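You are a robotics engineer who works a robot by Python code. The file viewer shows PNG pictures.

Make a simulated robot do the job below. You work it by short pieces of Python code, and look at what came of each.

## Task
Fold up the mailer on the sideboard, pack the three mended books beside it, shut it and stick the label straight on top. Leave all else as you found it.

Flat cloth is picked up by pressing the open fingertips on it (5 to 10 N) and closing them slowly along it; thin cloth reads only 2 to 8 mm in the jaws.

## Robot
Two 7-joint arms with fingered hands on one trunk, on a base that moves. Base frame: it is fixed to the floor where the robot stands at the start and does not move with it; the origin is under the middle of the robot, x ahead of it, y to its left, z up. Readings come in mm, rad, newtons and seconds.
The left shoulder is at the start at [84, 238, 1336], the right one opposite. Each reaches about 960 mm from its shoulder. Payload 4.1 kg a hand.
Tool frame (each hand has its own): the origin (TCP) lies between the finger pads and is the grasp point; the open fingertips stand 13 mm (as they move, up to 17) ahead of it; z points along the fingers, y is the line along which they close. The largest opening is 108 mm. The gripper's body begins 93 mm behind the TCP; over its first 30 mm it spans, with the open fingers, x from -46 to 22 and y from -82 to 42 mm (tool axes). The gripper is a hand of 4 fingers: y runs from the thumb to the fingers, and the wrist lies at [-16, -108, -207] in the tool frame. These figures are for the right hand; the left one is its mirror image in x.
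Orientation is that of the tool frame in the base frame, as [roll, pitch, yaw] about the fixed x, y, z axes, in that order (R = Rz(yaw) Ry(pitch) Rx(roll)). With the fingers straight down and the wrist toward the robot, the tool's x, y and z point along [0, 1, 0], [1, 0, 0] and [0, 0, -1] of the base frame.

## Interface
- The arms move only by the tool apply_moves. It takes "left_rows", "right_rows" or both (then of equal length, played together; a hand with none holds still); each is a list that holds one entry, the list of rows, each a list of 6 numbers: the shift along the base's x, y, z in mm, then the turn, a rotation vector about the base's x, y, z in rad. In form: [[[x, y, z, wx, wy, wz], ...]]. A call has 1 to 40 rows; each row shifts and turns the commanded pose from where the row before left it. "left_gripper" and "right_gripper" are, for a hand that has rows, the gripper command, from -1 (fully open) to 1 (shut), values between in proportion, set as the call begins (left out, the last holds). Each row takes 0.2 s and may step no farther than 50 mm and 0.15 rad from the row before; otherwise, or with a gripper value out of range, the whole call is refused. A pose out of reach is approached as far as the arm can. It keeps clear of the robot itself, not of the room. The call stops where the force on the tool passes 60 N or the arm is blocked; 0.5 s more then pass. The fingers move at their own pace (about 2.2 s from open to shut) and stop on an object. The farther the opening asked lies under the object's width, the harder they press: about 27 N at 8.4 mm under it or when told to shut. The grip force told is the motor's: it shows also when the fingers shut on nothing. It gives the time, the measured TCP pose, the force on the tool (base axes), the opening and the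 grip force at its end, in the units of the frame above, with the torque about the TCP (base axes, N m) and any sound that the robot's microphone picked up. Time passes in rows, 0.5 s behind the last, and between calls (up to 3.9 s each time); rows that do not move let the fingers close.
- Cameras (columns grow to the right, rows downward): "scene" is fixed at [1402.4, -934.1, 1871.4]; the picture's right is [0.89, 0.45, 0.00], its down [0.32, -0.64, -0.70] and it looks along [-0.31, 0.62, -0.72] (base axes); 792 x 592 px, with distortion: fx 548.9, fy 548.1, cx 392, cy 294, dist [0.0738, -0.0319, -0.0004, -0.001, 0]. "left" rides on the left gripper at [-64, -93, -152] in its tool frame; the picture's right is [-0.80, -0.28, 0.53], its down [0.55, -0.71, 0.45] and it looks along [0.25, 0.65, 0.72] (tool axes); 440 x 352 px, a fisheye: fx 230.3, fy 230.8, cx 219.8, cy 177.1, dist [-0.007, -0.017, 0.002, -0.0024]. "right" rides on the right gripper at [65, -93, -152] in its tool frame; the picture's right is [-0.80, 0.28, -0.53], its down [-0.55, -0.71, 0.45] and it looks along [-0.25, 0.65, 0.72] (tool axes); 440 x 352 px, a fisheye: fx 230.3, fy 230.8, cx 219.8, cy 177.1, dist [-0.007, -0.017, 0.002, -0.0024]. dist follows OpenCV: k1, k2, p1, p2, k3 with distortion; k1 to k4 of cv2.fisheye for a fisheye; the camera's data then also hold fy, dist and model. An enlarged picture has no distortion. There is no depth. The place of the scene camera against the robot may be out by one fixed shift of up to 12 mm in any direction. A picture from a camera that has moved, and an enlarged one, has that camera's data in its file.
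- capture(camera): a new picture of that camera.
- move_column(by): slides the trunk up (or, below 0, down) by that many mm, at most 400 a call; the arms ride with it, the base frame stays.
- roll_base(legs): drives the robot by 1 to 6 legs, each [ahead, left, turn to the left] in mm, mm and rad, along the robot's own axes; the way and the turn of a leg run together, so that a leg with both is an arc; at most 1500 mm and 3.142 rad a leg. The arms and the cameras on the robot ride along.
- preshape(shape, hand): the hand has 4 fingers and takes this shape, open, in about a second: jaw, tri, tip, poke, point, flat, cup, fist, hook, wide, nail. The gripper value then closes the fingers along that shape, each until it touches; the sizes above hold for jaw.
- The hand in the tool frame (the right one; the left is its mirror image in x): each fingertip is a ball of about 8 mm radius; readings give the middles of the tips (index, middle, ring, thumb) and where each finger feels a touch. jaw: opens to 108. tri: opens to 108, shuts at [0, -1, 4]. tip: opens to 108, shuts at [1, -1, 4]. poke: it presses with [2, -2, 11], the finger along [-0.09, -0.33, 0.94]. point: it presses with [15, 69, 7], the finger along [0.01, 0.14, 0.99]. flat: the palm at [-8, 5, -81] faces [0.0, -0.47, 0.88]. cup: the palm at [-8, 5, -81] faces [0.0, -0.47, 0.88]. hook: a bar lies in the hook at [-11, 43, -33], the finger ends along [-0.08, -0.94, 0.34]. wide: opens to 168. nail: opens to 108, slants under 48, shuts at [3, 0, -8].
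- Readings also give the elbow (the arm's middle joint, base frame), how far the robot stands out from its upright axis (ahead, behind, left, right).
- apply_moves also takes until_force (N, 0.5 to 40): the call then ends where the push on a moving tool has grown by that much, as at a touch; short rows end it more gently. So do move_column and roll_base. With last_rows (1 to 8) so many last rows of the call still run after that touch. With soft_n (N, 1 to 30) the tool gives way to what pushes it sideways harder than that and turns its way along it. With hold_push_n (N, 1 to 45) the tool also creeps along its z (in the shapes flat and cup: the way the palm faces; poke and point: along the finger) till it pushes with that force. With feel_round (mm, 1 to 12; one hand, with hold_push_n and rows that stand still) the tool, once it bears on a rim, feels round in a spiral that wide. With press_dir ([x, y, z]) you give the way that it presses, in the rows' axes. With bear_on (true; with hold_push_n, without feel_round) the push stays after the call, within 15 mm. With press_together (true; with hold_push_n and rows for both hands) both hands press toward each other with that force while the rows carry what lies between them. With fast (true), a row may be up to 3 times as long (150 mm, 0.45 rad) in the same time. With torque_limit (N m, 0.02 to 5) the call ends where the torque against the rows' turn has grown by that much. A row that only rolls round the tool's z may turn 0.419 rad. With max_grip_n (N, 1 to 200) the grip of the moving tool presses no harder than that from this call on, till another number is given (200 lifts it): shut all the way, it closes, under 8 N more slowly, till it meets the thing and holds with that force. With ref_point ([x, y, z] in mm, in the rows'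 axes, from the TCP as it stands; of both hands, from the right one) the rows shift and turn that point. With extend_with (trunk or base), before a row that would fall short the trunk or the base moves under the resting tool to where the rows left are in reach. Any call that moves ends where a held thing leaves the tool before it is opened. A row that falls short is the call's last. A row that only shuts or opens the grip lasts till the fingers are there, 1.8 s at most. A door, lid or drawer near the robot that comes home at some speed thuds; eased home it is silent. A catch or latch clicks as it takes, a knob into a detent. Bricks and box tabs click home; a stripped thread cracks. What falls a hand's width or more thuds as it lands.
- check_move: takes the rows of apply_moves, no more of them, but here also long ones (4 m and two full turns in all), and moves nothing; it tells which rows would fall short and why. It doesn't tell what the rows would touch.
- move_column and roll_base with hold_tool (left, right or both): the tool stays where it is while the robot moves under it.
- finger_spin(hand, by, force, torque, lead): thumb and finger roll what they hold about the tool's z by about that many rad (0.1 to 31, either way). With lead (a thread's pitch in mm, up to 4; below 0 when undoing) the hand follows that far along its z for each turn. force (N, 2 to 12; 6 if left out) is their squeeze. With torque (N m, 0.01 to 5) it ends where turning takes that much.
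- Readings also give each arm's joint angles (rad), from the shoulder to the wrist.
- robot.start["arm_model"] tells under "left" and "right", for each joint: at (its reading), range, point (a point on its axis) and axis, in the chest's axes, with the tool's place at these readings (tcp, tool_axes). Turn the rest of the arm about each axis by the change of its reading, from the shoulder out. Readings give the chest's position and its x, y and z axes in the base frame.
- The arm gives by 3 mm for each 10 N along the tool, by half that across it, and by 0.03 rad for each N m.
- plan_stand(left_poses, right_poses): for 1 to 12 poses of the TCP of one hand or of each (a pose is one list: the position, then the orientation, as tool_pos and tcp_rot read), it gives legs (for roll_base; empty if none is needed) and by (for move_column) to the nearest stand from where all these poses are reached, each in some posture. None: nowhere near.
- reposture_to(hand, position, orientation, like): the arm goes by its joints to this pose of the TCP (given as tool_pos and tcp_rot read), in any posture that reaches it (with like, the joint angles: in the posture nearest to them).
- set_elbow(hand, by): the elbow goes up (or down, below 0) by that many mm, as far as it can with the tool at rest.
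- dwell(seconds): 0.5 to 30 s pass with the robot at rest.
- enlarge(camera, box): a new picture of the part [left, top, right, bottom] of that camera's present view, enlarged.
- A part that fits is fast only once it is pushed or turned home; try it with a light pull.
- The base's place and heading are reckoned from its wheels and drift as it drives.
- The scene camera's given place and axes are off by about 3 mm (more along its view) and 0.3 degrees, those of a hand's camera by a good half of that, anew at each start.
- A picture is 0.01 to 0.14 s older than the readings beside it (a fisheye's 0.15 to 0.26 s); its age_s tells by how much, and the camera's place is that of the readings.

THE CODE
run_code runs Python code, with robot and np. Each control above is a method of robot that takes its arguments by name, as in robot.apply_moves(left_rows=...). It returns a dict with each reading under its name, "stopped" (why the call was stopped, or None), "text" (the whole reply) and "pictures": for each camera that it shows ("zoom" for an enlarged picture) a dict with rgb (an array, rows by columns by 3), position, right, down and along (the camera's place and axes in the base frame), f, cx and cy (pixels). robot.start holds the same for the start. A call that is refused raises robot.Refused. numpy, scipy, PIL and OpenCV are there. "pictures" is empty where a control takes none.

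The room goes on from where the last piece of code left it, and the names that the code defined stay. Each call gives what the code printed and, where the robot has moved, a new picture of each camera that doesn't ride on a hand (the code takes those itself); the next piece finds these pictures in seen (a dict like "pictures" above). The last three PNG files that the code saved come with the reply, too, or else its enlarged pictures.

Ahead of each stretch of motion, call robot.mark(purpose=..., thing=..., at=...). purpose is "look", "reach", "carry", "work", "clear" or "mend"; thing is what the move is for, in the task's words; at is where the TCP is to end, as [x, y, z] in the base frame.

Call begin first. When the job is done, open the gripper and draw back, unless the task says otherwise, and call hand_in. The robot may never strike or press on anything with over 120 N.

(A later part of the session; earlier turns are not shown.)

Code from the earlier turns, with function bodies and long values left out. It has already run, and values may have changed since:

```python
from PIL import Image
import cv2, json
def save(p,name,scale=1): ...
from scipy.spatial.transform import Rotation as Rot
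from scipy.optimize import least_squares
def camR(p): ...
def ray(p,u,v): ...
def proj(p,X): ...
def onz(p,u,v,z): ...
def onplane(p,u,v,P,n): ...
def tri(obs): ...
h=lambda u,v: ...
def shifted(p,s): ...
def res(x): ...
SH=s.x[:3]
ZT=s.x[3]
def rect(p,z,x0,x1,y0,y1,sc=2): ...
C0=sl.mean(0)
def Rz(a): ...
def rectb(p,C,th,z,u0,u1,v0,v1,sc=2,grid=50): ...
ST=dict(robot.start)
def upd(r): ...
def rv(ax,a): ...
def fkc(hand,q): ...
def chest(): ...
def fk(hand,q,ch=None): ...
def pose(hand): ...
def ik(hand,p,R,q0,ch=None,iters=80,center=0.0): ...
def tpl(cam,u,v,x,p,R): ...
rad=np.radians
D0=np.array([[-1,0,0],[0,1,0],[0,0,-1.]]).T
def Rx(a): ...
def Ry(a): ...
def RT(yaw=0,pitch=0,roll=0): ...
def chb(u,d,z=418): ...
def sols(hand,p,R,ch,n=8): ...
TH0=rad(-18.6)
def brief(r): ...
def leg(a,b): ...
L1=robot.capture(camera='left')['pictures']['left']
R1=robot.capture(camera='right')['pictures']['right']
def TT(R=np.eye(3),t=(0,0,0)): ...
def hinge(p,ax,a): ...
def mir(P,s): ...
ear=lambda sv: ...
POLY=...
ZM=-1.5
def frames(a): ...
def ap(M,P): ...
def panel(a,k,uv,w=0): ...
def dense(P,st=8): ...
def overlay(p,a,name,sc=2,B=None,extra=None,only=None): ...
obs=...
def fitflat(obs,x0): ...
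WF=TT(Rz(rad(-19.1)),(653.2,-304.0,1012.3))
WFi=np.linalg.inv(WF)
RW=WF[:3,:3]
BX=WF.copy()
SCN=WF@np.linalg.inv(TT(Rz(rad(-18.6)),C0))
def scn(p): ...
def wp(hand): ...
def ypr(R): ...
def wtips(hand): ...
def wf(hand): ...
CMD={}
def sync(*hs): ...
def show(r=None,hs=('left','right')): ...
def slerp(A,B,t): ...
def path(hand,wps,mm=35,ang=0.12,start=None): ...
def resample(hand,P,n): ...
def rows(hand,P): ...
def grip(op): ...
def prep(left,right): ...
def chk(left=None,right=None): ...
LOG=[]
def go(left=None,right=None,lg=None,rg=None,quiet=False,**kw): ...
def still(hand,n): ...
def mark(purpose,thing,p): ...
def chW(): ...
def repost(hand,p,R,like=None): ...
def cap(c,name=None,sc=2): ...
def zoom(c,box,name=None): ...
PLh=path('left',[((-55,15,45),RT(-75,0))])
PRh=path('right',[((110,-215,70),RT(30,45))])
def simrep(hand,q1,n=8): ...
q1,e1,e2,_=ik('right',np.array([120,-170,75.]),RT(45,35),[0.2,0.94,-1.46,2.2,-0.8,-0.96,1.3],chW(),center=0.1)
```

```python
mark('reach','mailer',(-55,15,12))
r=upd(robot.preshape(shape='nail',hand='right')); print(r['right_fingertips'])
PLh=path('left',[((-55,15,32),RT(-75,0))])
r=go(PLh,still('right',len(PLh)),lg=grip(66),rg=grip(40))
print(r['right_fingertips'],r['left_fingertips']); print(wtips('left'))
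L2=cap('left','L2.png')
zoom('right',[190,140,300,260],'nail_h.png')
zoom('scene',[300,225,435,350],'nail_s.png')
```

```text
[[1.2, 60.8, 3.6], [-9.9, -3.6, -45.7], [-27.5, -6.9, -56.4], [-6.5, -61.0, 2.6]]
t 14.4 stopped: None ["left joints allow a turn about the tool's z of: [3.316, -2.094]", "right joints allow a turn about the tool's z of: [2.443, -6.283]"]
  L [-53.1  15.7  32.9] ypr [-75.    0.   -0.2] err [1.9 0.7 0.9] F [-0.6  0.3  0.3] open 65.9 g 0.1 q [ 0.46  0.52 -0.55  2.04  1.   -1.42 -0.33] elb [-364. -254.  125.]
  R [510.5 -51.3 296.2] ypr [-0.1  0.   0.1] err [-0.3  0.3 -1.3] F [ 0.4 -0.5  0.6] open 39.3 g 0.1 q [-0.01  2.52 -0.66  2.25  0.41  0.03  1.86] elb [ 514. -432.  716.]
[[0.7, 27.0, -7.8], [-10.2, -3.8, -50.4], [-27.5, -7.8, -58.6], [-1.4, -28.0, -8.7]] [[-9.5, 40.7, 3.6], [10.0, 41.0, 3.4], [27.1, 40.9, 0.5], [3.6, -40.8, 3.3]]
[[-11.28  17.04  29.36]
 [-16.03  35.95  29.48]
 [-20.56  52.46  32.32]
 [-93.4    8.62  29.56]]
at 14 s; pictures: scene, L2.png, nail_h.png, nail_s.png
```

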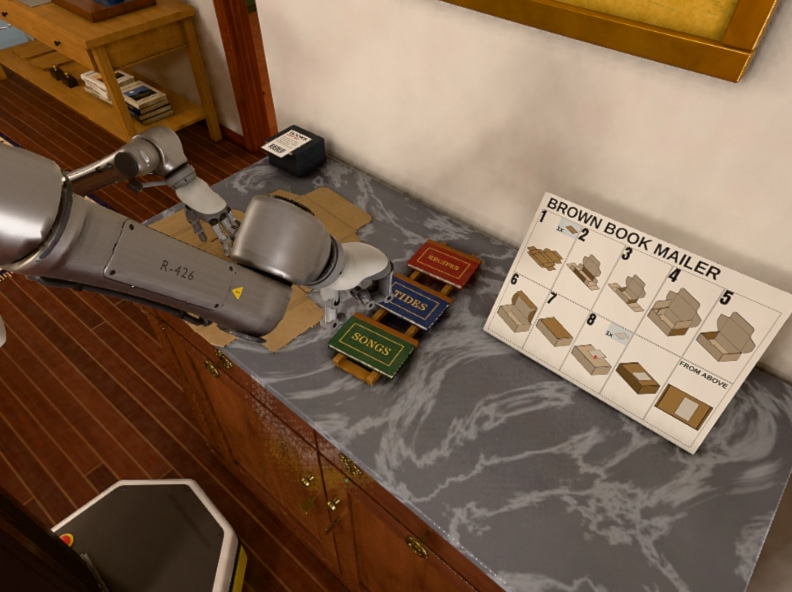

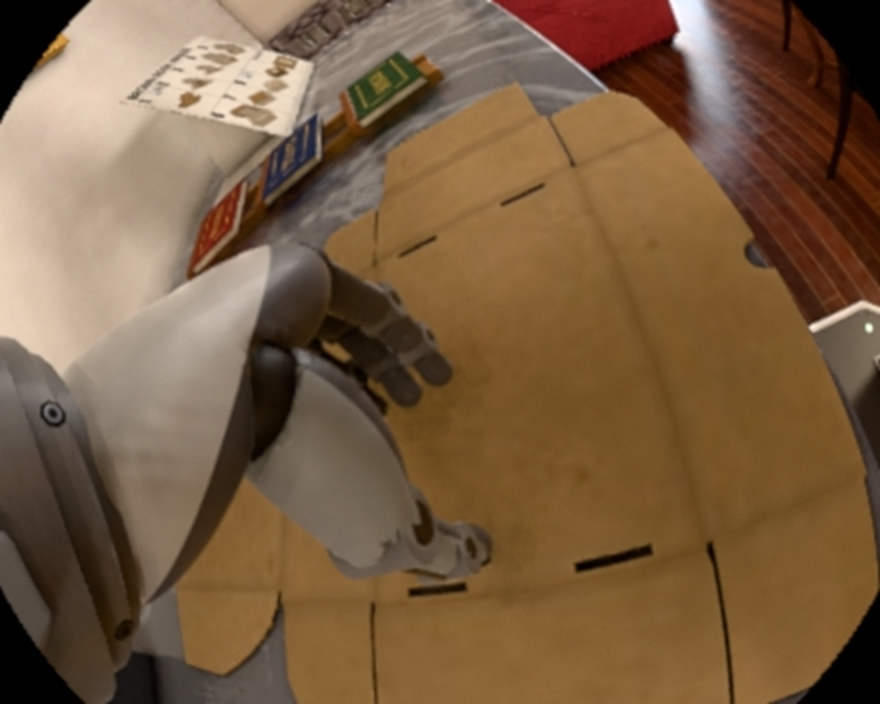

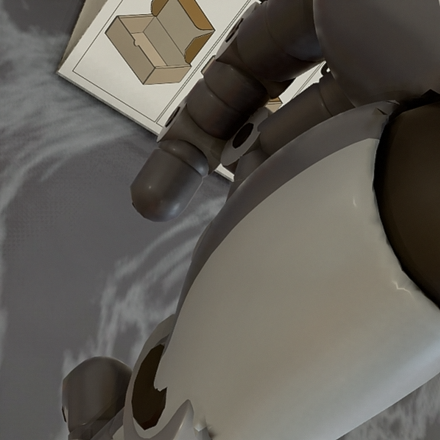

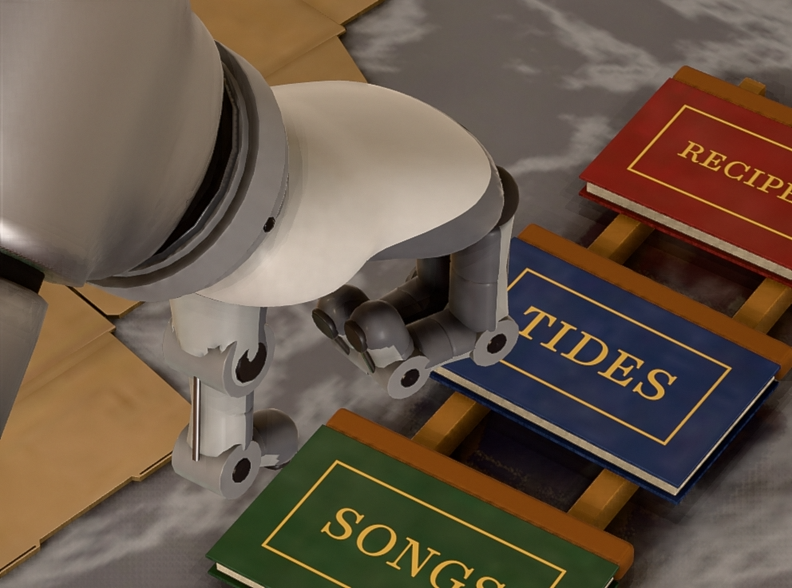

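```python
Zn=zoom('scene',[300,225,435,350]); pR,RR=pose('right')
print(proj(Zn,np.array(ST['right_fingertips'])@RR.T+pR))
print([tpl(Zn,u,v,x,pR,RR) for u,v,x in[(242,470,-11),(252,365,-14),(272,435,-1.4),(410,378,-36),(496,343,-36),(378,330,-27.5)]])
obs2=[(L2,*h(613.5,558),(-110,-41)),(L2,*h(438,589.5),(-110,41)),(L2,*h(522,195),(110,-41)),(L2,*h(418,246.5),(110,41)),(L2,*h(710,543),(-114,-79)),(L2,*h(373,604),(-114,79)),(L2,*h(574,165),(114,-79)),(L2,*h(517,83),(268,-71.5)),(L2,*h(281,592),(-106,151))]
x=fitflat(obs2,[*C0,TH0]); print(ap(WFi,x[:3]))
r=go(path('left',[((-55,15,17),None,16),((-55,15,2),None,2.5)]),until_force=7)
print(wtips('left'))
```

```text
[[407.18 334.91]
 [349.36 305.25]
 [379.7  323.59]
 [273.2  432.88]]
[array([-11.  , -47.3 , -15.89]), array([-14.  , -42.28, -57.61]), array([ -1.4 , -28.44,  -8.12]), array([-36.  ,  -4.97, -41.05]), array([-36. ,  28.5, -30.5]), array([-27.5 ,  -8.47, -56.55])]
[ 658.7  -302.   1013.11] -19.252730416764205 [[ 0.68 -0.99  0.69 -0.33  0.18 -0.5   0.2   0.26 -0.29]
 [ 0.14  0.37 -0.04  0.46 -1.01 -0.29  1.23 -0.11  0.  ]]
[4.54 3.69 0.81]
t 16.5 stopped: stopped in row 6 (left hand): the force on the tool changed by as much as was asked; the commanded pose now lies on the row's line, as far along as the tool got ['left_touch: [-, [13.7, 40.4, 12.5], -, -]', "left joints allow a turn about the tool's z of: [3.316, -1.92]", "stopped in row 6 (left hand): the force on the tool changed by as much as was asked; the commanded pose now lies on the row's line, as far along as the tool got"]
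  L [-53.6  15.   14.1] ypr [-74.9   0.3  -0.2] err [0. 0. 0.] F [-0.2 -0.2 -0.1] open 66.0 g 0.1 q [ 0.44  0.52 -0.57  2.01  0.99 -1.39 -0.36] elb [-365. -262.  122.]
[[-11.77  16.43  10.76]
 [-16.56  35.33  10.9 ]
 [-21.13  51.82  13.75]
 [-93.86   7.84  10.56]]
at 16 s; pictures: scene, 036_zoom.png
```

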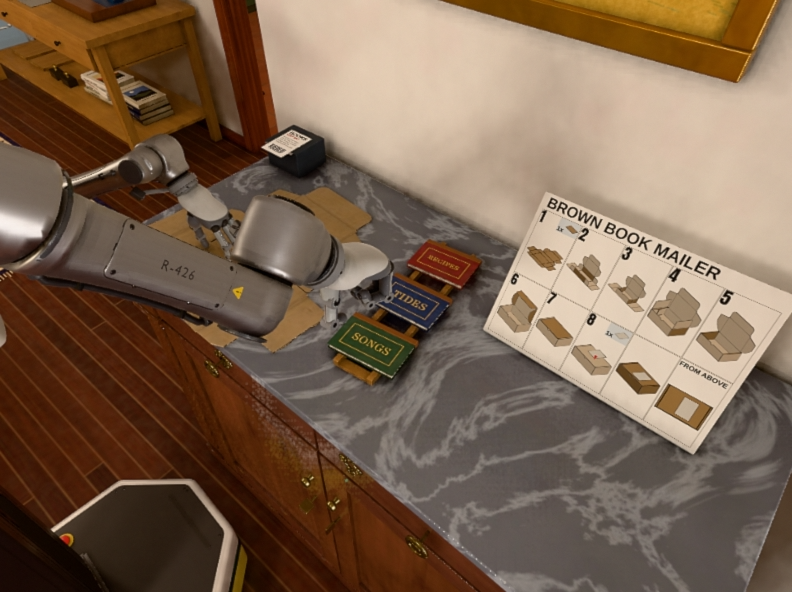

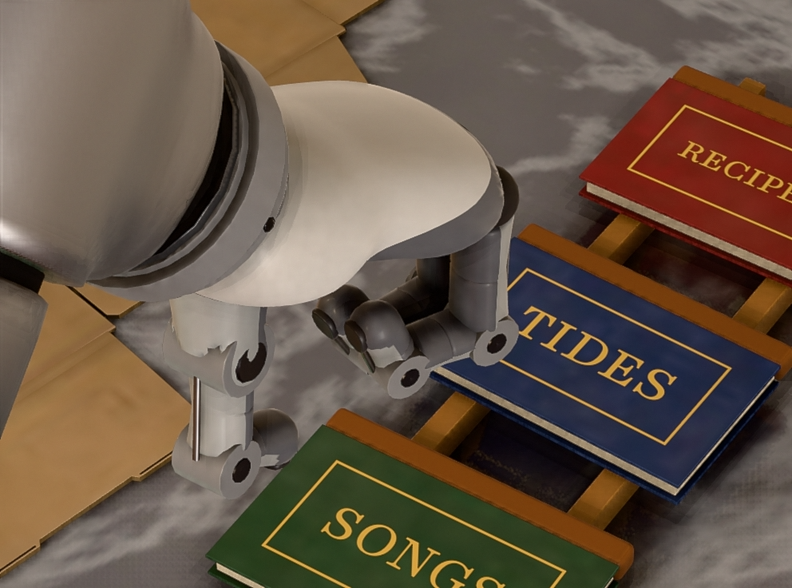

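```python
mark('work','mailer',(-54,-10,13))
p0=CMD['left'][0].copy()
r=go(still('left',4)+path('left',[(p0+[0,-25,0],None,4)])+[(p0+[0,-25,0],CMD['left'][1])]*2,hold_push_n=14,bear_on=True)
L3=cap('left'); BX=WF@TT(np.eye(3),(4.5,3.7-25,1.0)); overlay(L3,{},'L3.png')
```

```text
t 19.5 stopped: None ['left_mean force: [2.06, 5.15, 14.1]', 'left_still pressing with: 14', 'left_touch: [-, [11.1, 40.8, 12.8], -, [0.6, -45.8, 13.0]]', 'right_mean force: [0.13, -0.13, -0.17]', "left joints allow a turn about the tool's z of: [3.491, -1.92]"]
  L [-53.9  -6.   13.4] ypr [-74.9   0.2   0.3] err [0. 0. 0.] F [ 1.1  5.4 14.3] open 67.6 g 0.0 q [ 0.4   0.53 -0.58  2.08  0.95 -1.39 -0.33] elb [-368. -276.  116.]
at 19 s; pictures: scene, L3.png
```

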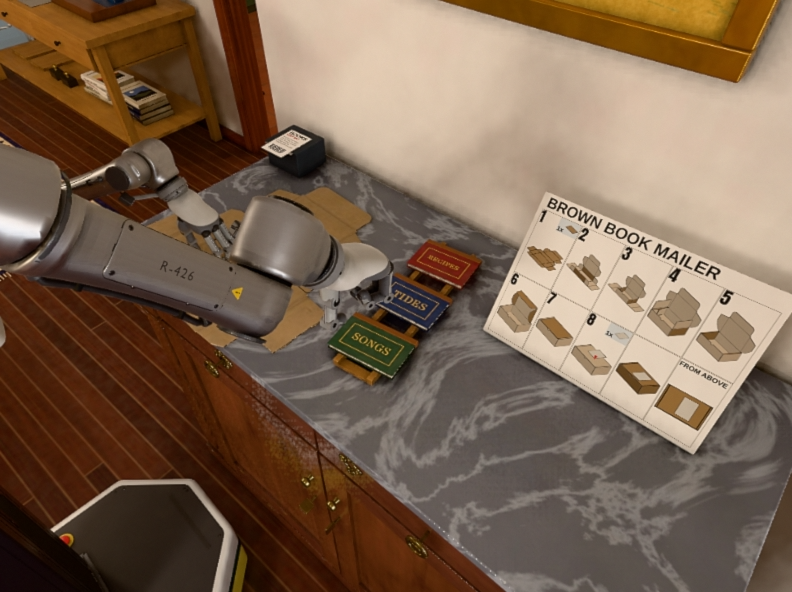

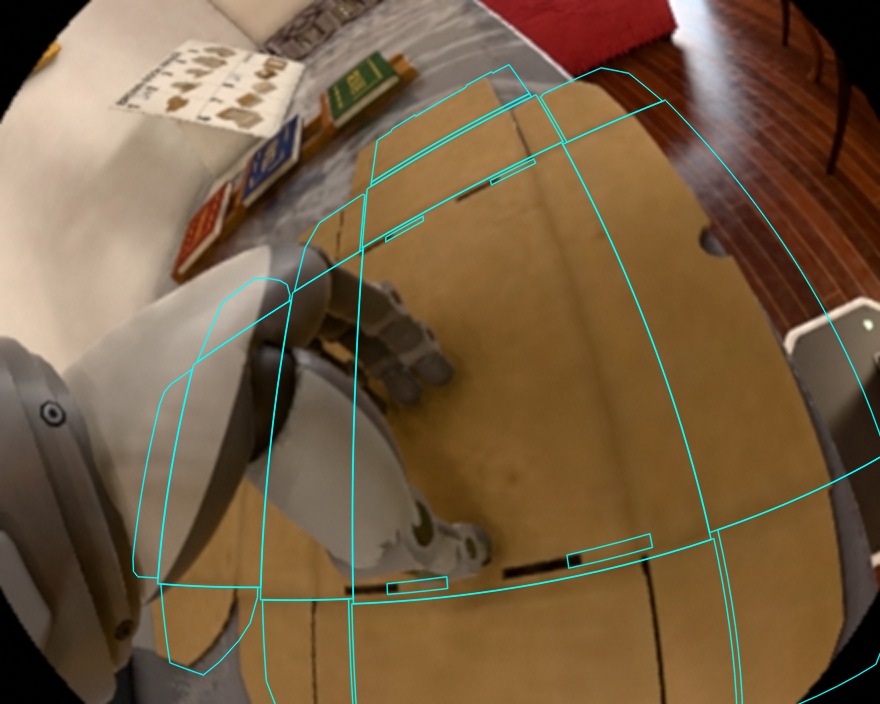

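```python
mark('mend','mailer',(-130,-25,35))
r=go(path('left',[((-90,-15,32),RT(-75,0),20)]),quiet=True)
r=robot.preshape(shape='flat',hand='left'); show(r,('left',)); print(r['left_fingertips']); print(wtips('left'))
cap('left','L4.png'); zoom('scene',[120,130,270,265],'lh.png')
```

```text
t 21.4 stopped: None []
  L [-90.5 -19.7  25.7] ypr [-75.   -0.3  -0.2] err [-0.5 -4.7 -6.3] F [-0.4  0.6 -0.2] open 104.0 g 0.0 q [ 0.36  0.61 -0.52  2.15  1.03 -1.41 -0.34] elb [-399. -289.  124.]
[[-12.2, 98.3, -20.5], [11.8, 112.3, -18.1], [33.9, 98.9, -19.0], [-13.7, 51.9, -28.2]]
[[  7.65  -5.97  45.8 ]
 [ 14.96  20.82  43.24]
 [ -3.7   38.71  44.11]
 [-36.76 -19.38  53.72]]
at 21 s; pictures: scene, L4.png, lh.png
```

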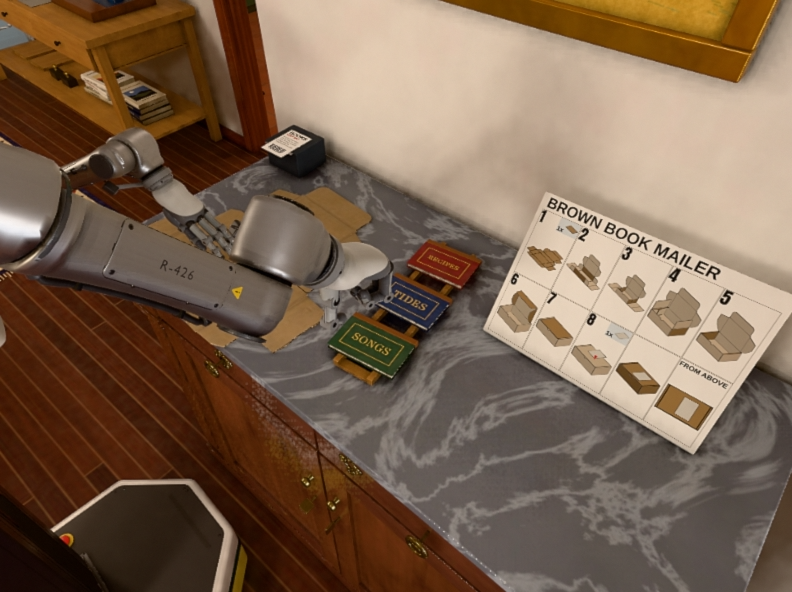

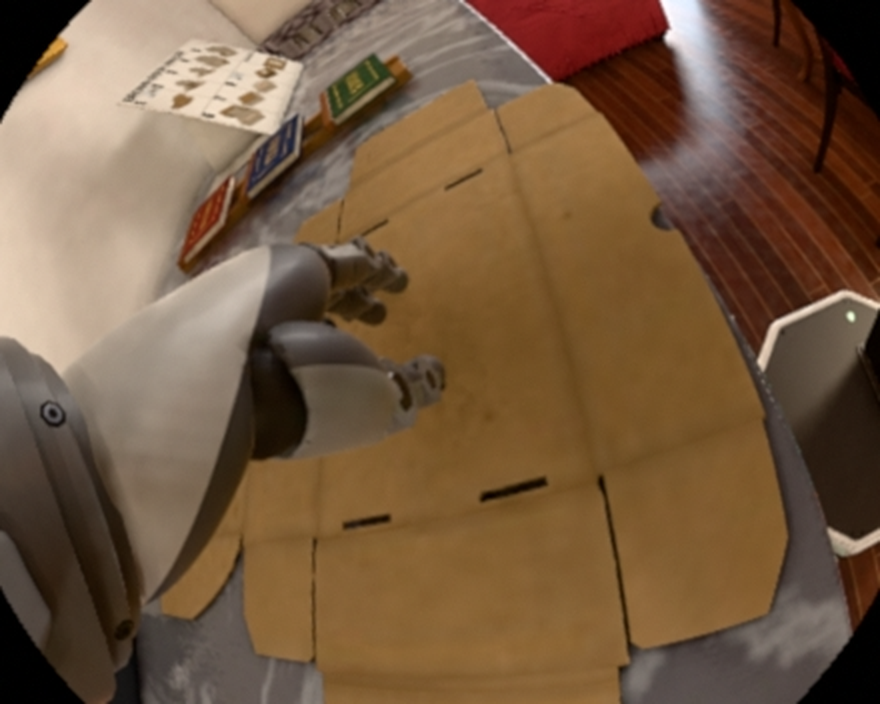

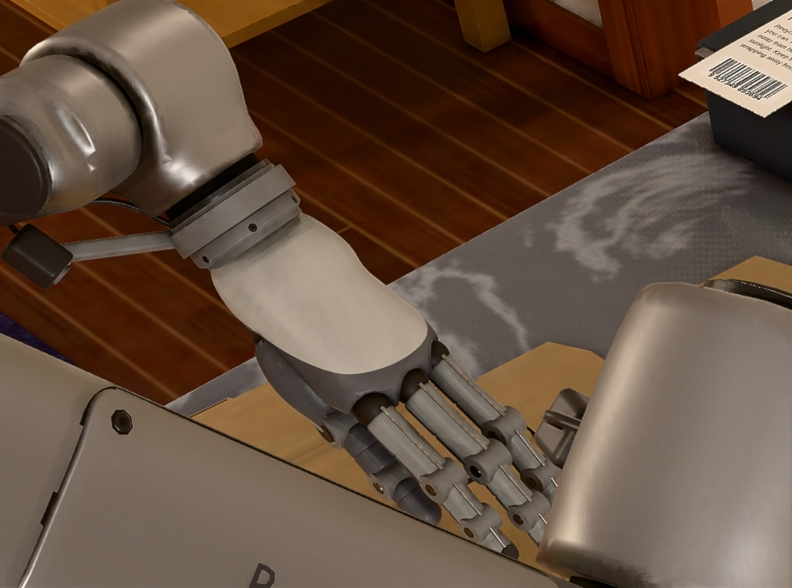

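```python
sync('left')
def at(hand,tip,P,R):
    t=np.array(ST[hand+'_fingertips'][tip]) if isinstance(tip,int) else np.array(tip,float)
    return np.array(P,float)-R@t
R=RT(-90,-6)
mark('work','mailer',at('left',1,(-5,10,9),R))
r=go(path('left',[(at('left',1,(-5,35,18),R),R,15)]),quiet=True)
r=go(path('left',[(at('left',1,(-5,35,0),R),R,3)]),until_force=5); print(wtips('left'))
p0=CMD['left'][0].copy()
r=go(still('left',3)+path('left',[(p0+[0,-27,0],None,4)])+[(p0+[0,-27,0],CMD['left'][1])]*2,hold_push_n=10,press_dir=[0,0,-1],bear_on=True)
print(wtips('left'))
L3=cap('left'); overlay(L3,{},'L3.png')
```

```text
t 25.0 stopped: stopped in row 7 (left hand): the force on the tool changed by as much as was asked; the commanded pose now lies on the row's line, as far along as the tool got ['left_touch: [-, [11.0, 116.7, -16.8], -, -]', "left joints allow a turn about the tool's z of: [2.967, -2.618]", "stopped in row 7 (left hand): the force on the tool changed by as much as was asked; the commanded pose now lies on the row's line, as far along as the tool got"]
  L [-121.1   24.5   -4.8] ypr [-89.9  -5.4   0.1] err [0. 0. 0.] F [-0.6  1.1  3.1] open 104.0 g 0.1 q [ 0.51  0.64 -0.58  1.9   1.21 -1.44 -0.69] elb [-403. -245.  157.]
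[[-15.58  11.86  12.59]
 [ -3.67  35.69   7.3 ]
 [-15.08  59.46  10.32]
 [-64.66  10.97  19.41]]
t 27.6 stopped: None ['left_mean force: [1.2, 3.41, 10.28]', 'left_still pressing with: 10', 'left_touch: [-, [11.7, 116.0, -17.0], -, -]', 'right_mean force: [0.19, 0.21, 0.23]', "left joints allow a turn about the tool's z of: [3.142, -2.618]"]
  L [-118.9   -1.6   -9.8] ypr [-89.2  -3.9   0.3] err [0. 0. 0.] F [-0.1  3.3 10.3] open 104.0 g 0.0 q [ 0.44  0.66 -0.58  1.98  1.19 -1.42 -0.66] elb [-408. -269.  149.]
[[-13.74 -13.08  10.18]
 [ -1.19  10.62   5.01]
 [-13.74  34.54   8.07]
 [-62.95 -14.57  15.77]]
at 28 s; pictures: scene, L3.png
```

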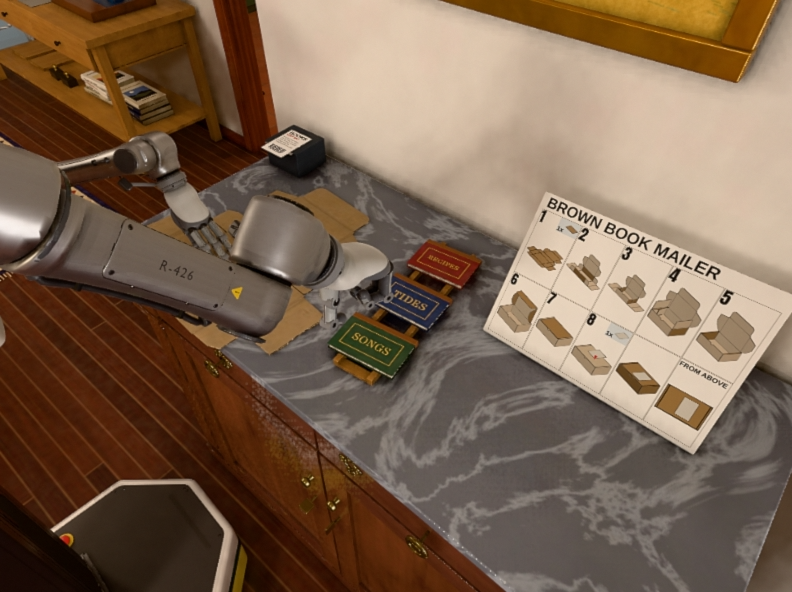

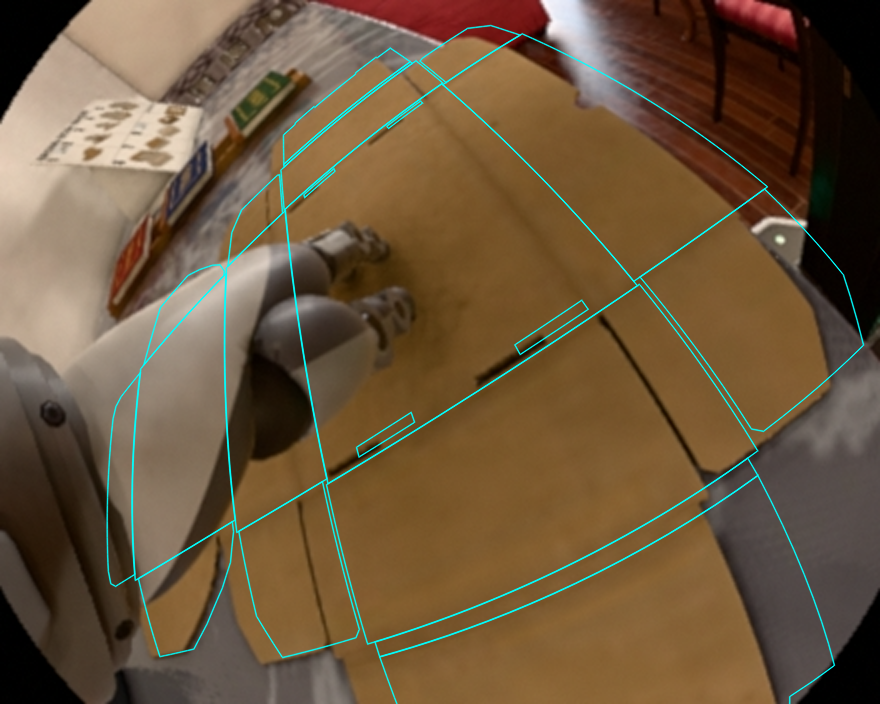

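```python
obs3=[(L3,*h(511,359),(-110,-41)),(L3,*h(601,316),(-114,-79)),(L3,*h(705,472),(-186,-79)),(L3,*h(301,503),(-114,79)),(L3,*h(329,647),(-186,79)),(L3,*h(382,59),(268,-71.5)),(L3,*h(829,385),(-186,-132)),(L3,*h(383,132),(110,-41))]
x=fitflat(obs3,[*C0,TH0]); print(ap(WFi,x[:3]))
BX=TT(Rz(x[3]),x[:3])
R=RT(45,30); p=np.array([125,-140,72.])
q1,e1,e2,_=ik('right',p,R,[0.2,0.94,-1.46,2.2,-0.8,-0.96,1.3],chW(),center=0.1); print(q1,e1,e2); simrep('right',q1)
```

```text
[ 655.66 -307.29 1011.38] -19.312823762725873 [[ 0.42 -0.74 -0.08 -0.79  2.02 -2.49 -0.12  1.39]
 [ 0.04 -1.89  3.08 -1.56 -0.35  0.32 -0.45 -0.15]]
[ 3.4  -2.3  -0.92]
[ 0.34  1.12 -1.36  2.4  -0.68 -0.65  1.41] 1.0703963885051734e-07 1.6111809745042025e-10
  tcp [509. -55. 298.] [-0.  0.  0.] wrist [ 525. -163.  505.] elb [ 510. -430.  716.]
  tcp [512. -72. 244.] [3. 0. 1.] wrist [ 537. -179.  451.] elb [ 560. -438.  669.]
  tcp [497. -85. 189.] [8. 1. 1.] wrist [ 533. -192.  394.] elb [ 601. -441.  614.]
  tcp [463. -94. 139.] [14.  3.  2.] wrist [ 514. -203.  340.] elb [ 631. -438.  553.]
  tcp [ 413. -101.   97.] [20.  6.  3.] wrist [ 481. -212.  291.] elb [ 649. -429.  488.]
  tcp [ 351. -107.   67.] [26. 10.  3.] wrist [ 437. -222.  251.] elb [ 654. -415.  421.]
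  tcp [ 279. -114.   52.] [33. 15.  3.] wrist [ 386. -234.  222.] elb [ 648. -396.  356.]
  tcp [ 202. -124.   54.] [39. 22.  2.] wrist [ 331. -249.  204.] elb [ 628. -374.  294.]
  tcp [ 125. -140.   72.] [45. 30. -0.] wrist [ 276. -268.  197.] elb [ 597. -349.  238.]
at 28 s; pictures: none, as the robot has not moved
```

```python
R=RT(35,32); p=np.array([115,-145,66.])
q1,e1,e2,_=ik('right',p,R,q1,chW(),center=0.1); print(q1)
mark('reach','mailer',(90,-145,0))
repost('right',p,R,q1); print(wtips('right'))
R2=cap('right'); overlay(R2,{},'R2.png')
Image.fromarray(rectb(R2,WF[:3,3],rad(-19.1),1013.5,-100,300,-220,60,2.5)).save('a.png')
```

```text
[ 0.23  0.98 -1.35  2.41 -0.77 -0.87  1.38]
t 31.6 stopped: None ['left_still pressing with: 10', 'left_touch: [-, [10.3, 113.8, -15.6], -, -]']
  R [ 114.8 -144.9   66.8] ypr [35.2 32.1  0.1] err [-0.2  0.1  0.8] F [ 0.  -0.3  0.3] open 39.3 g 0.1 q [ 0.17  0.95 -1.29  2.42 -0.75 -0.85  1.31] elb [ 566. -390.  172.]
[[ 103.47 -129.98   87.74]
 [ 140.49 -163.48  107.49]
 [ 159.1  -159.82  112.29]
 [ 132.33 -167.25   59.31]]
at 32 s; pictures: scene, R2.png, a.png
```

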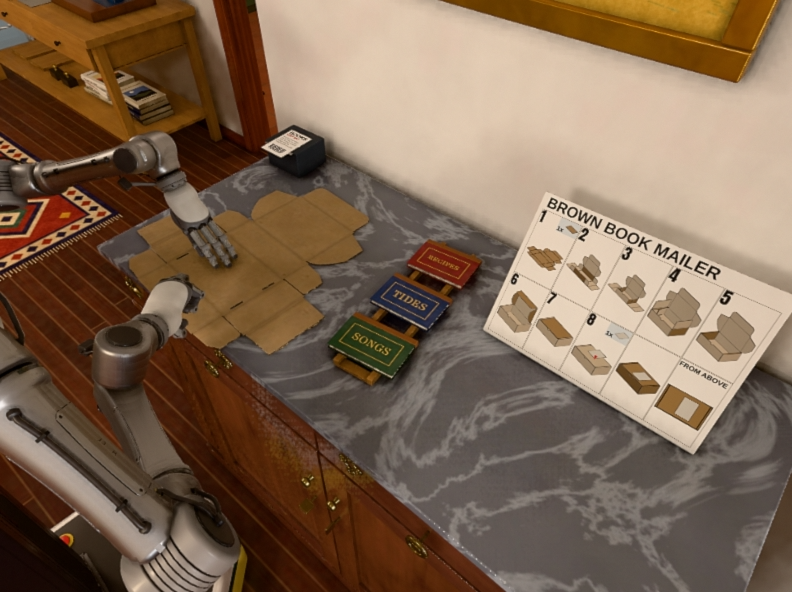

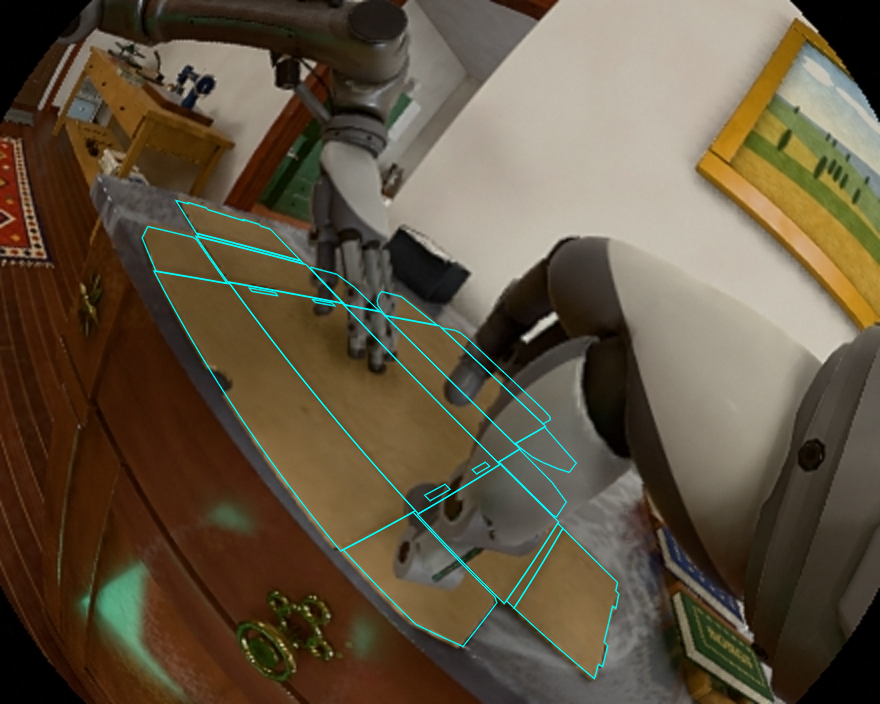

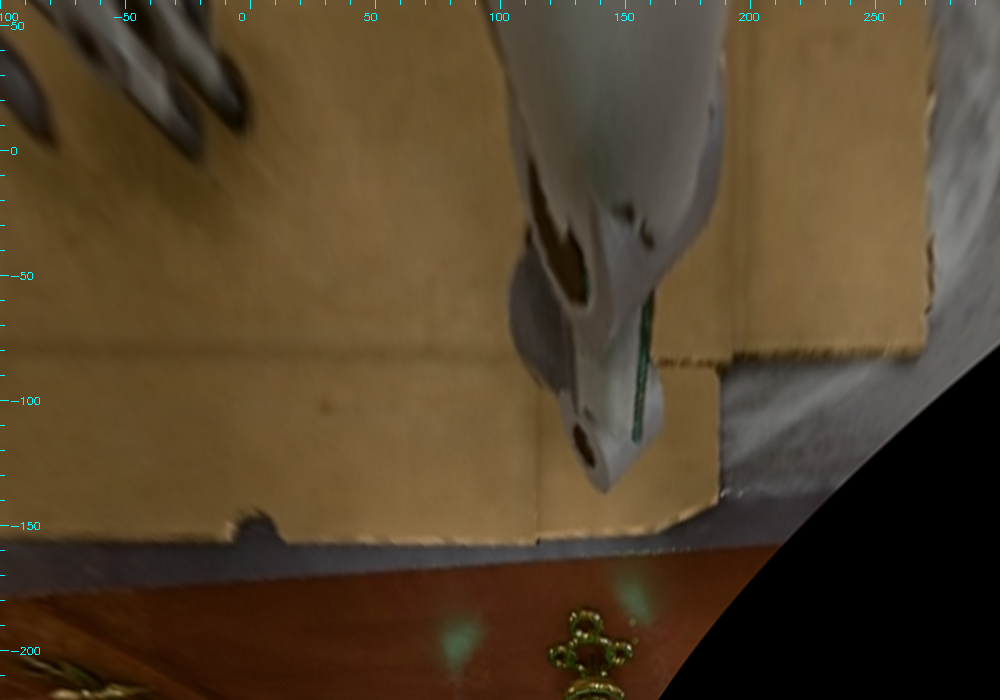

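```python
BX=WF@TT(Rz(rad(-0.3)),(2.5,-4.5,0.5))
def wb(P): return ap(WFi@BX,P)
THB=np.array(ST['right_fingertips'][3])
R=RT(35,45)
def fw(th,r,u,off=9.5):  # ball centre pushing the front wall's outer face
    return wb([u,-77-r*np.cos(rad(th))-off*np.sin(rad(th)),ZM+r*np.sin(rad(th))-off*np.cos(rad(th))])
P=path('right',[(at('right',THB,(104,-178,15),R),R,25),(at('right',THB,(102,-174,-18),R),R,15),(at('right',THB,(99,-159.5,-17),R),R,8)])
chk(None,P)
r=go(right=P); print(wtips('right'))
zoom('right',[150,150,300,300],'a.png')
```

```text
check 7 rows: every row is in reach
right fingertips at the last pose, as now bent (base frame): [[681.0, -449.0, 1033.0], [706.0, -497.0, 1041.0], [725.0, -501.0, 1045.0], [694.0, -487.0, 995.0]]
t 33.5 stopped: None ['left_still pressing with: 10', 'left_touch: [-, [10.4, 115.3, -15.7], -, -]', "right joints allow a turn about the tool's z of: [1.745, -5.236]"]
  R [  83.2 -139.4   -4.5] ypr [35.1 45.2 -0.1] err [ 0.2 -0.3 -1.1] F [ 0.1 -0.2 -0.1] open 39.2 g 0.1 q [-0.02  0.77 -1.1   2.02 -1.45 -0.53  1.86] elb [ 520. -452.  121.]
[[  74.82 -128.73   20.15]
 [ 113.6  -164.94   28.34]
 [ 132.72 -162.05   31.3 ]
 [  99.24 -159.73  -18.23]]
at 33 s; pictures: scene, a.png
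```

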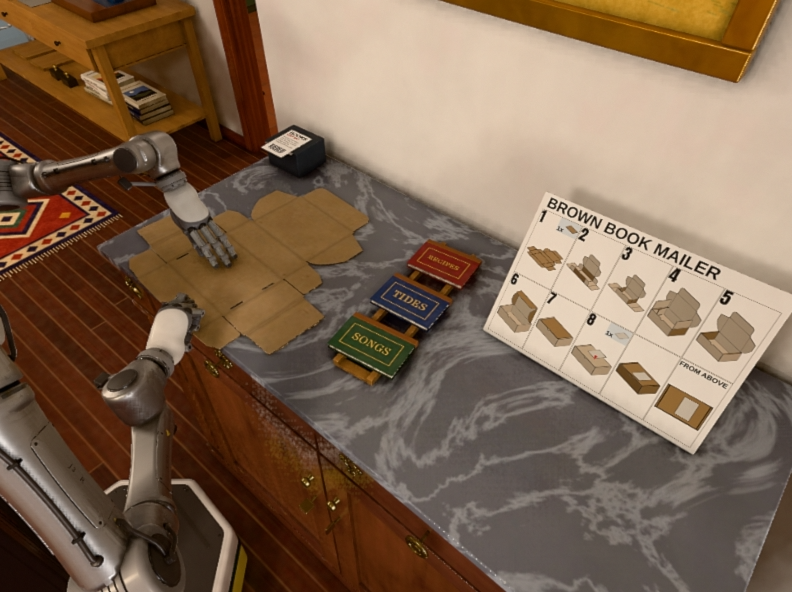

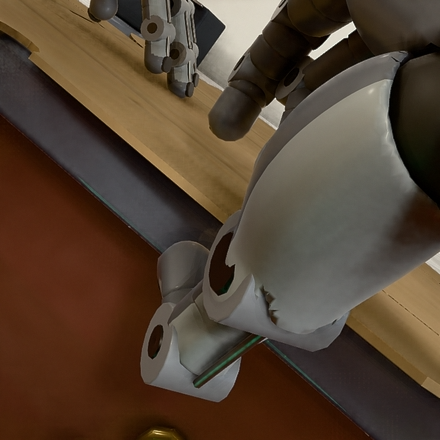

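```python
mark('work','mailer',at('right',THB,fw(100,58,60),R))
r=go(right=path('right',[(at('right',THB,(99,-153,-16),R),R,2.2)]),until_force=1.5); print(wtips('right')[3])
b=wtips('right')[3]+([0,-1,0] if r['stopped'] else [0,0,0])
P=path('right',[(at('right',THB,b+[0,0,22],R),R,5)])+[(at('right',THB,fw(th,rr,uu),R),R) for th,rr,uu in[(19,68,98),(25,65,96),(31,62,94),(37,60,92)]]
P+=[P[-1]]*3
r=go(right=P); print(wtips('right')[3])
R3=cap('right'); overlay(R3,{'F':37},'R3.png')
```

```text
t 34.4 stopped: None ['left_still pressing with: 10', 'left_touch: [-, [10.6, 115.3, -15.7], -, -]', "right joints allow a turn about the tool's z of: [1.745, -5.061]"]
  R [  84.  -132.    -1.2] ypr [35.1 45.   0. ] err [1.  0.6 1.2] F [-0.4 -0.4  0.6] open 39.2 g 0.0 q [-0.02  0.77 -1.09  2.01 -1.43 -0.52  1.85] elb [ 520. -447.  122.]
[ 100.09 -152.41  -14.83]
t 37.3 stopped: None ['left_mean force: [0.81, 2.55, 13.27]', 'left_still pressing with: 10', 'left_touch: [-, [10.9, 115.0, -16.2], -, -]', 'right_mean force: [0.63, -5.12, -4.24]', 'right_touch: [-, -, -, [-2.0, -23.4, -12.1]]', "right joints allow a turn about the tool's z of: [1.745, -2.269]"]
  R [  79.  -116.    41.1] ypr [35.  45.1 -0.1] err [ 1.2 -0.9 -0.1] F [ 1.6 -4.  -4.2] open 39.1 g 0.1 q [ 0.04  0.78 -1.12  2.13 -1.19 -0.57  1.62] elb [ 520. -428.  122.]
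[  95.06 -136.44   27.4 ]
at 37 s; pictures: scene, R3.png
```

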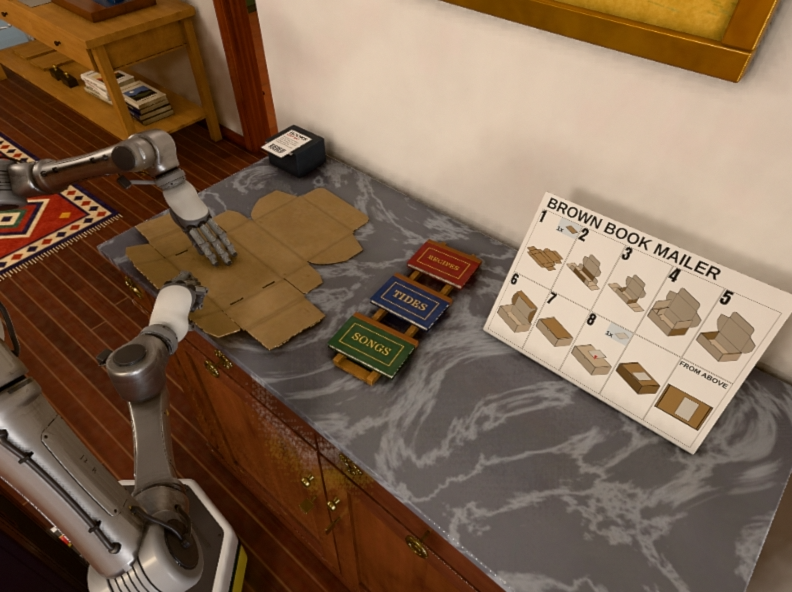

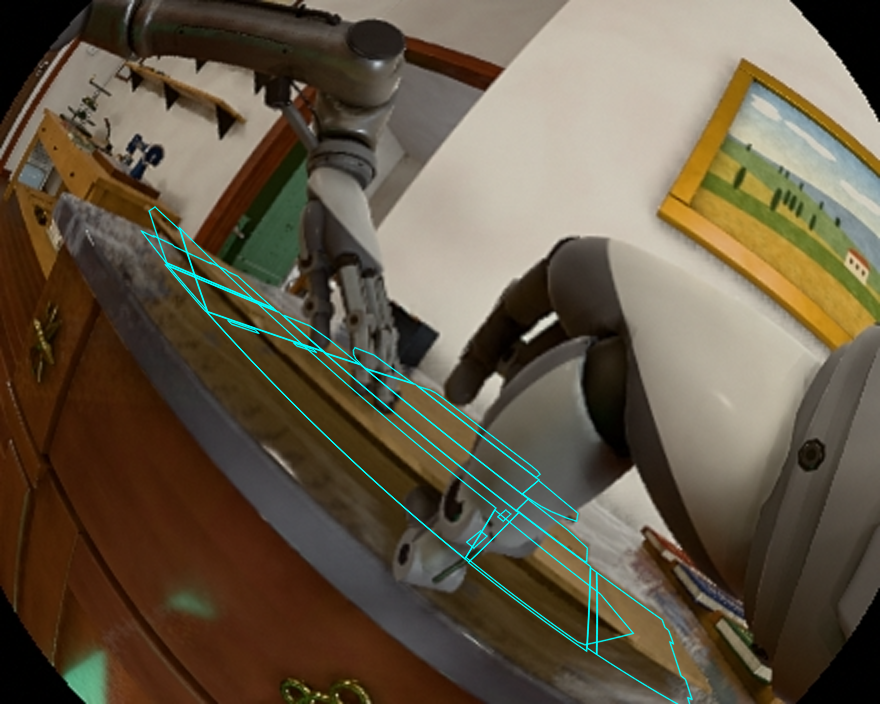

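```python
Z=zoom('scene',[110,170,380,372]); overlay(Z,{'F':37},'a.png',1.5)
L5=cap('left'); overlay(L5,{'F':37},'L5.png'); show()
```

```text
L [-119.3   -1.5   -2.9] ypr [-89.6  -3.3   0.4] err [-0.3  0.1  6.9] F [ 0.   2.4 11.8] open 104.0 g 0.1 q [ 0.45  0.67 -0.57  1.98  1.21 -1.42 -0.66] elb [-411. -266.  147.]
  R [  79.  -116.    41.1] ypr [35.  45.1 -0.1] err [ 1.2 -0.9 -0.1] F [ 1.6 -4.  -4.2] open 39.1 g 0.1 q [ 0.04  0.78 -1.12  2.13 -1.19 -0.57  1.62] elb [ 520. -428.  122.]
at 37 s; pictures: a.png, L5.png
```

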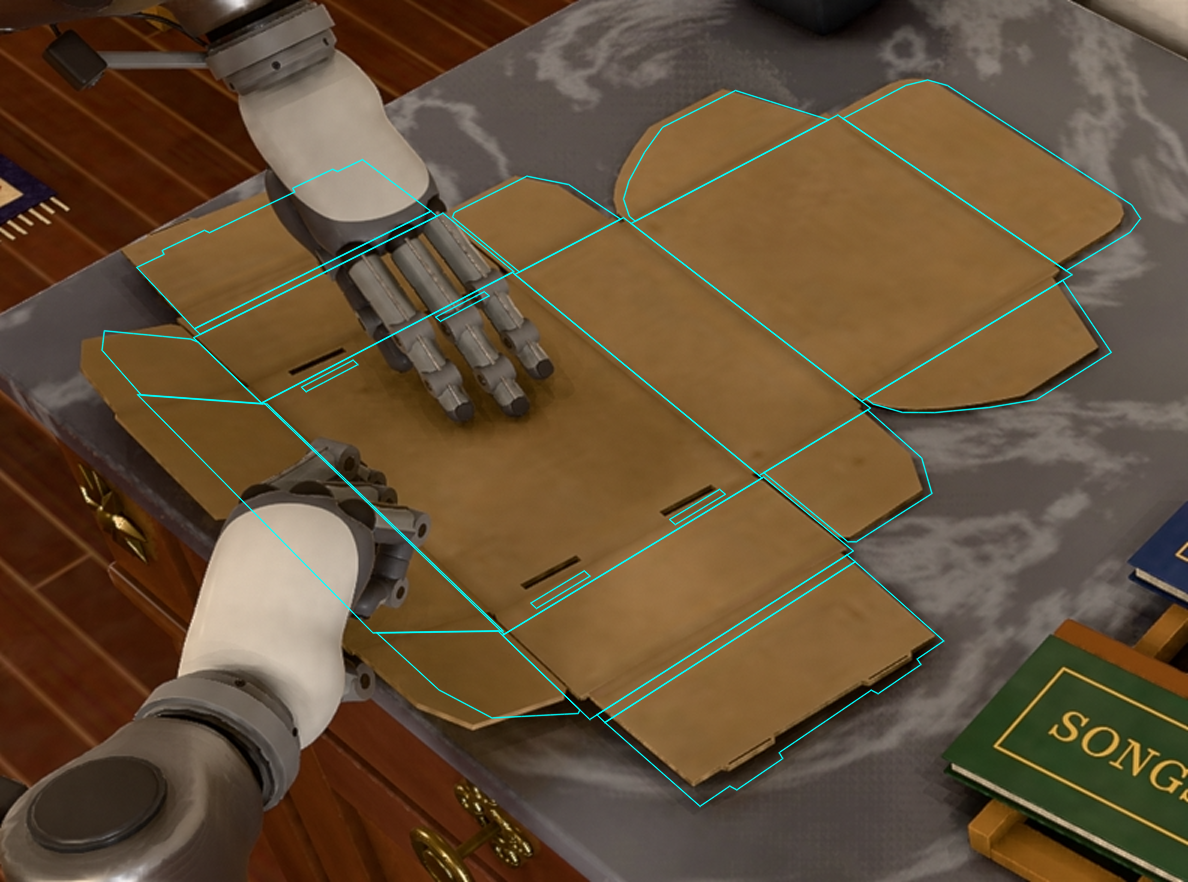

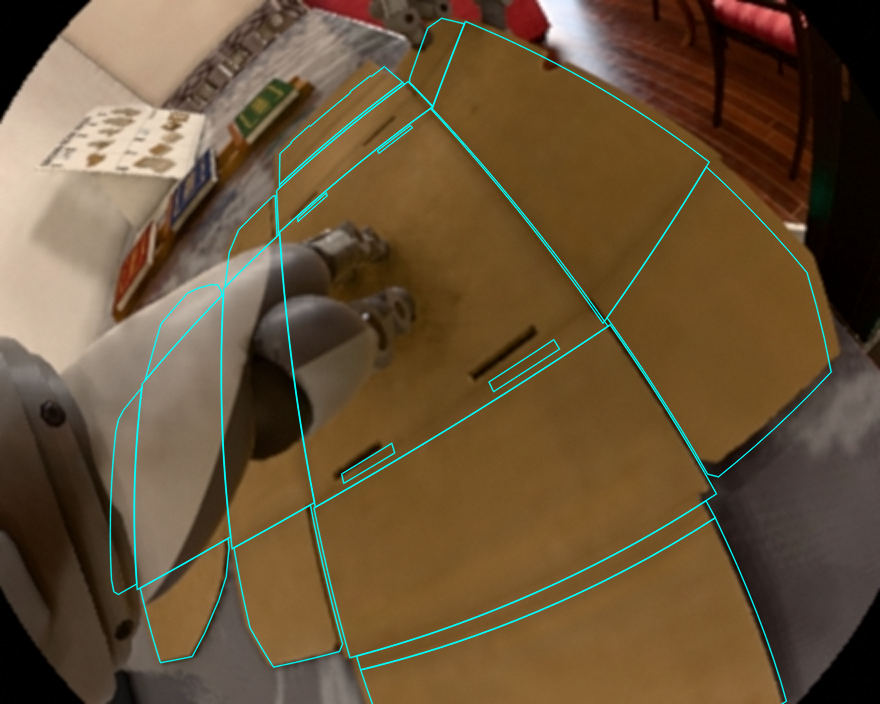

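```python
r=go(still('left',10),hold_push_n=27,press_dir=[0,0,-1],bear_on=True); show(None,('right',)); print(wtips('left'))
Z=zoom('scene',[110,170,380,372]); overlay(Z,{'F':37},'a.png',1.5)
```

```text
t 39.8 stopped: None ['left_mean force: [-2.16, 3.02, 19.31]', 'left_still pressing with: 27', 'left_touch: [-, [11.4, 117.2, -19.5], -, -]', 'right_mean force: [1.3, -1.87, -5.86]', 'right_touch: [-, -, -, [-3.1, -21.4, -11.2]]', "left joints allow a turn about the tool's z of: [3.142, -2.443]"]
  L [-120.6   -0.2  -16.6] ypr [-89.6  -1.    0.9] err [0. 0. 0.] F [-4.5  0.2 23. ] open 0.1 g 0.1 q [ 0.42  0.66 -0.56  1.95  1.22 -1.37 -0.72] elb [-413. -272.  145.]
  R [  76.9 -114.9   39. ] ypr [34.9 45.3 -0.2] err [-0.8  0.2 -2.2] F [ 0.5 -1.  -5.9] open 39.1 g 0.0 q [ 0.04  0.78 -1.11  2.12 -1.19 -0.57  1.63] elb [ 523. -429.  122.]
[[-15.76 -12.64   7.77]
 [ -3.99  10.59   5.12]
 [-15.03  35.36   8.47]
 [-66.1  -13.78  11.69]]
at 40 s; pictures: scene, a.png
```

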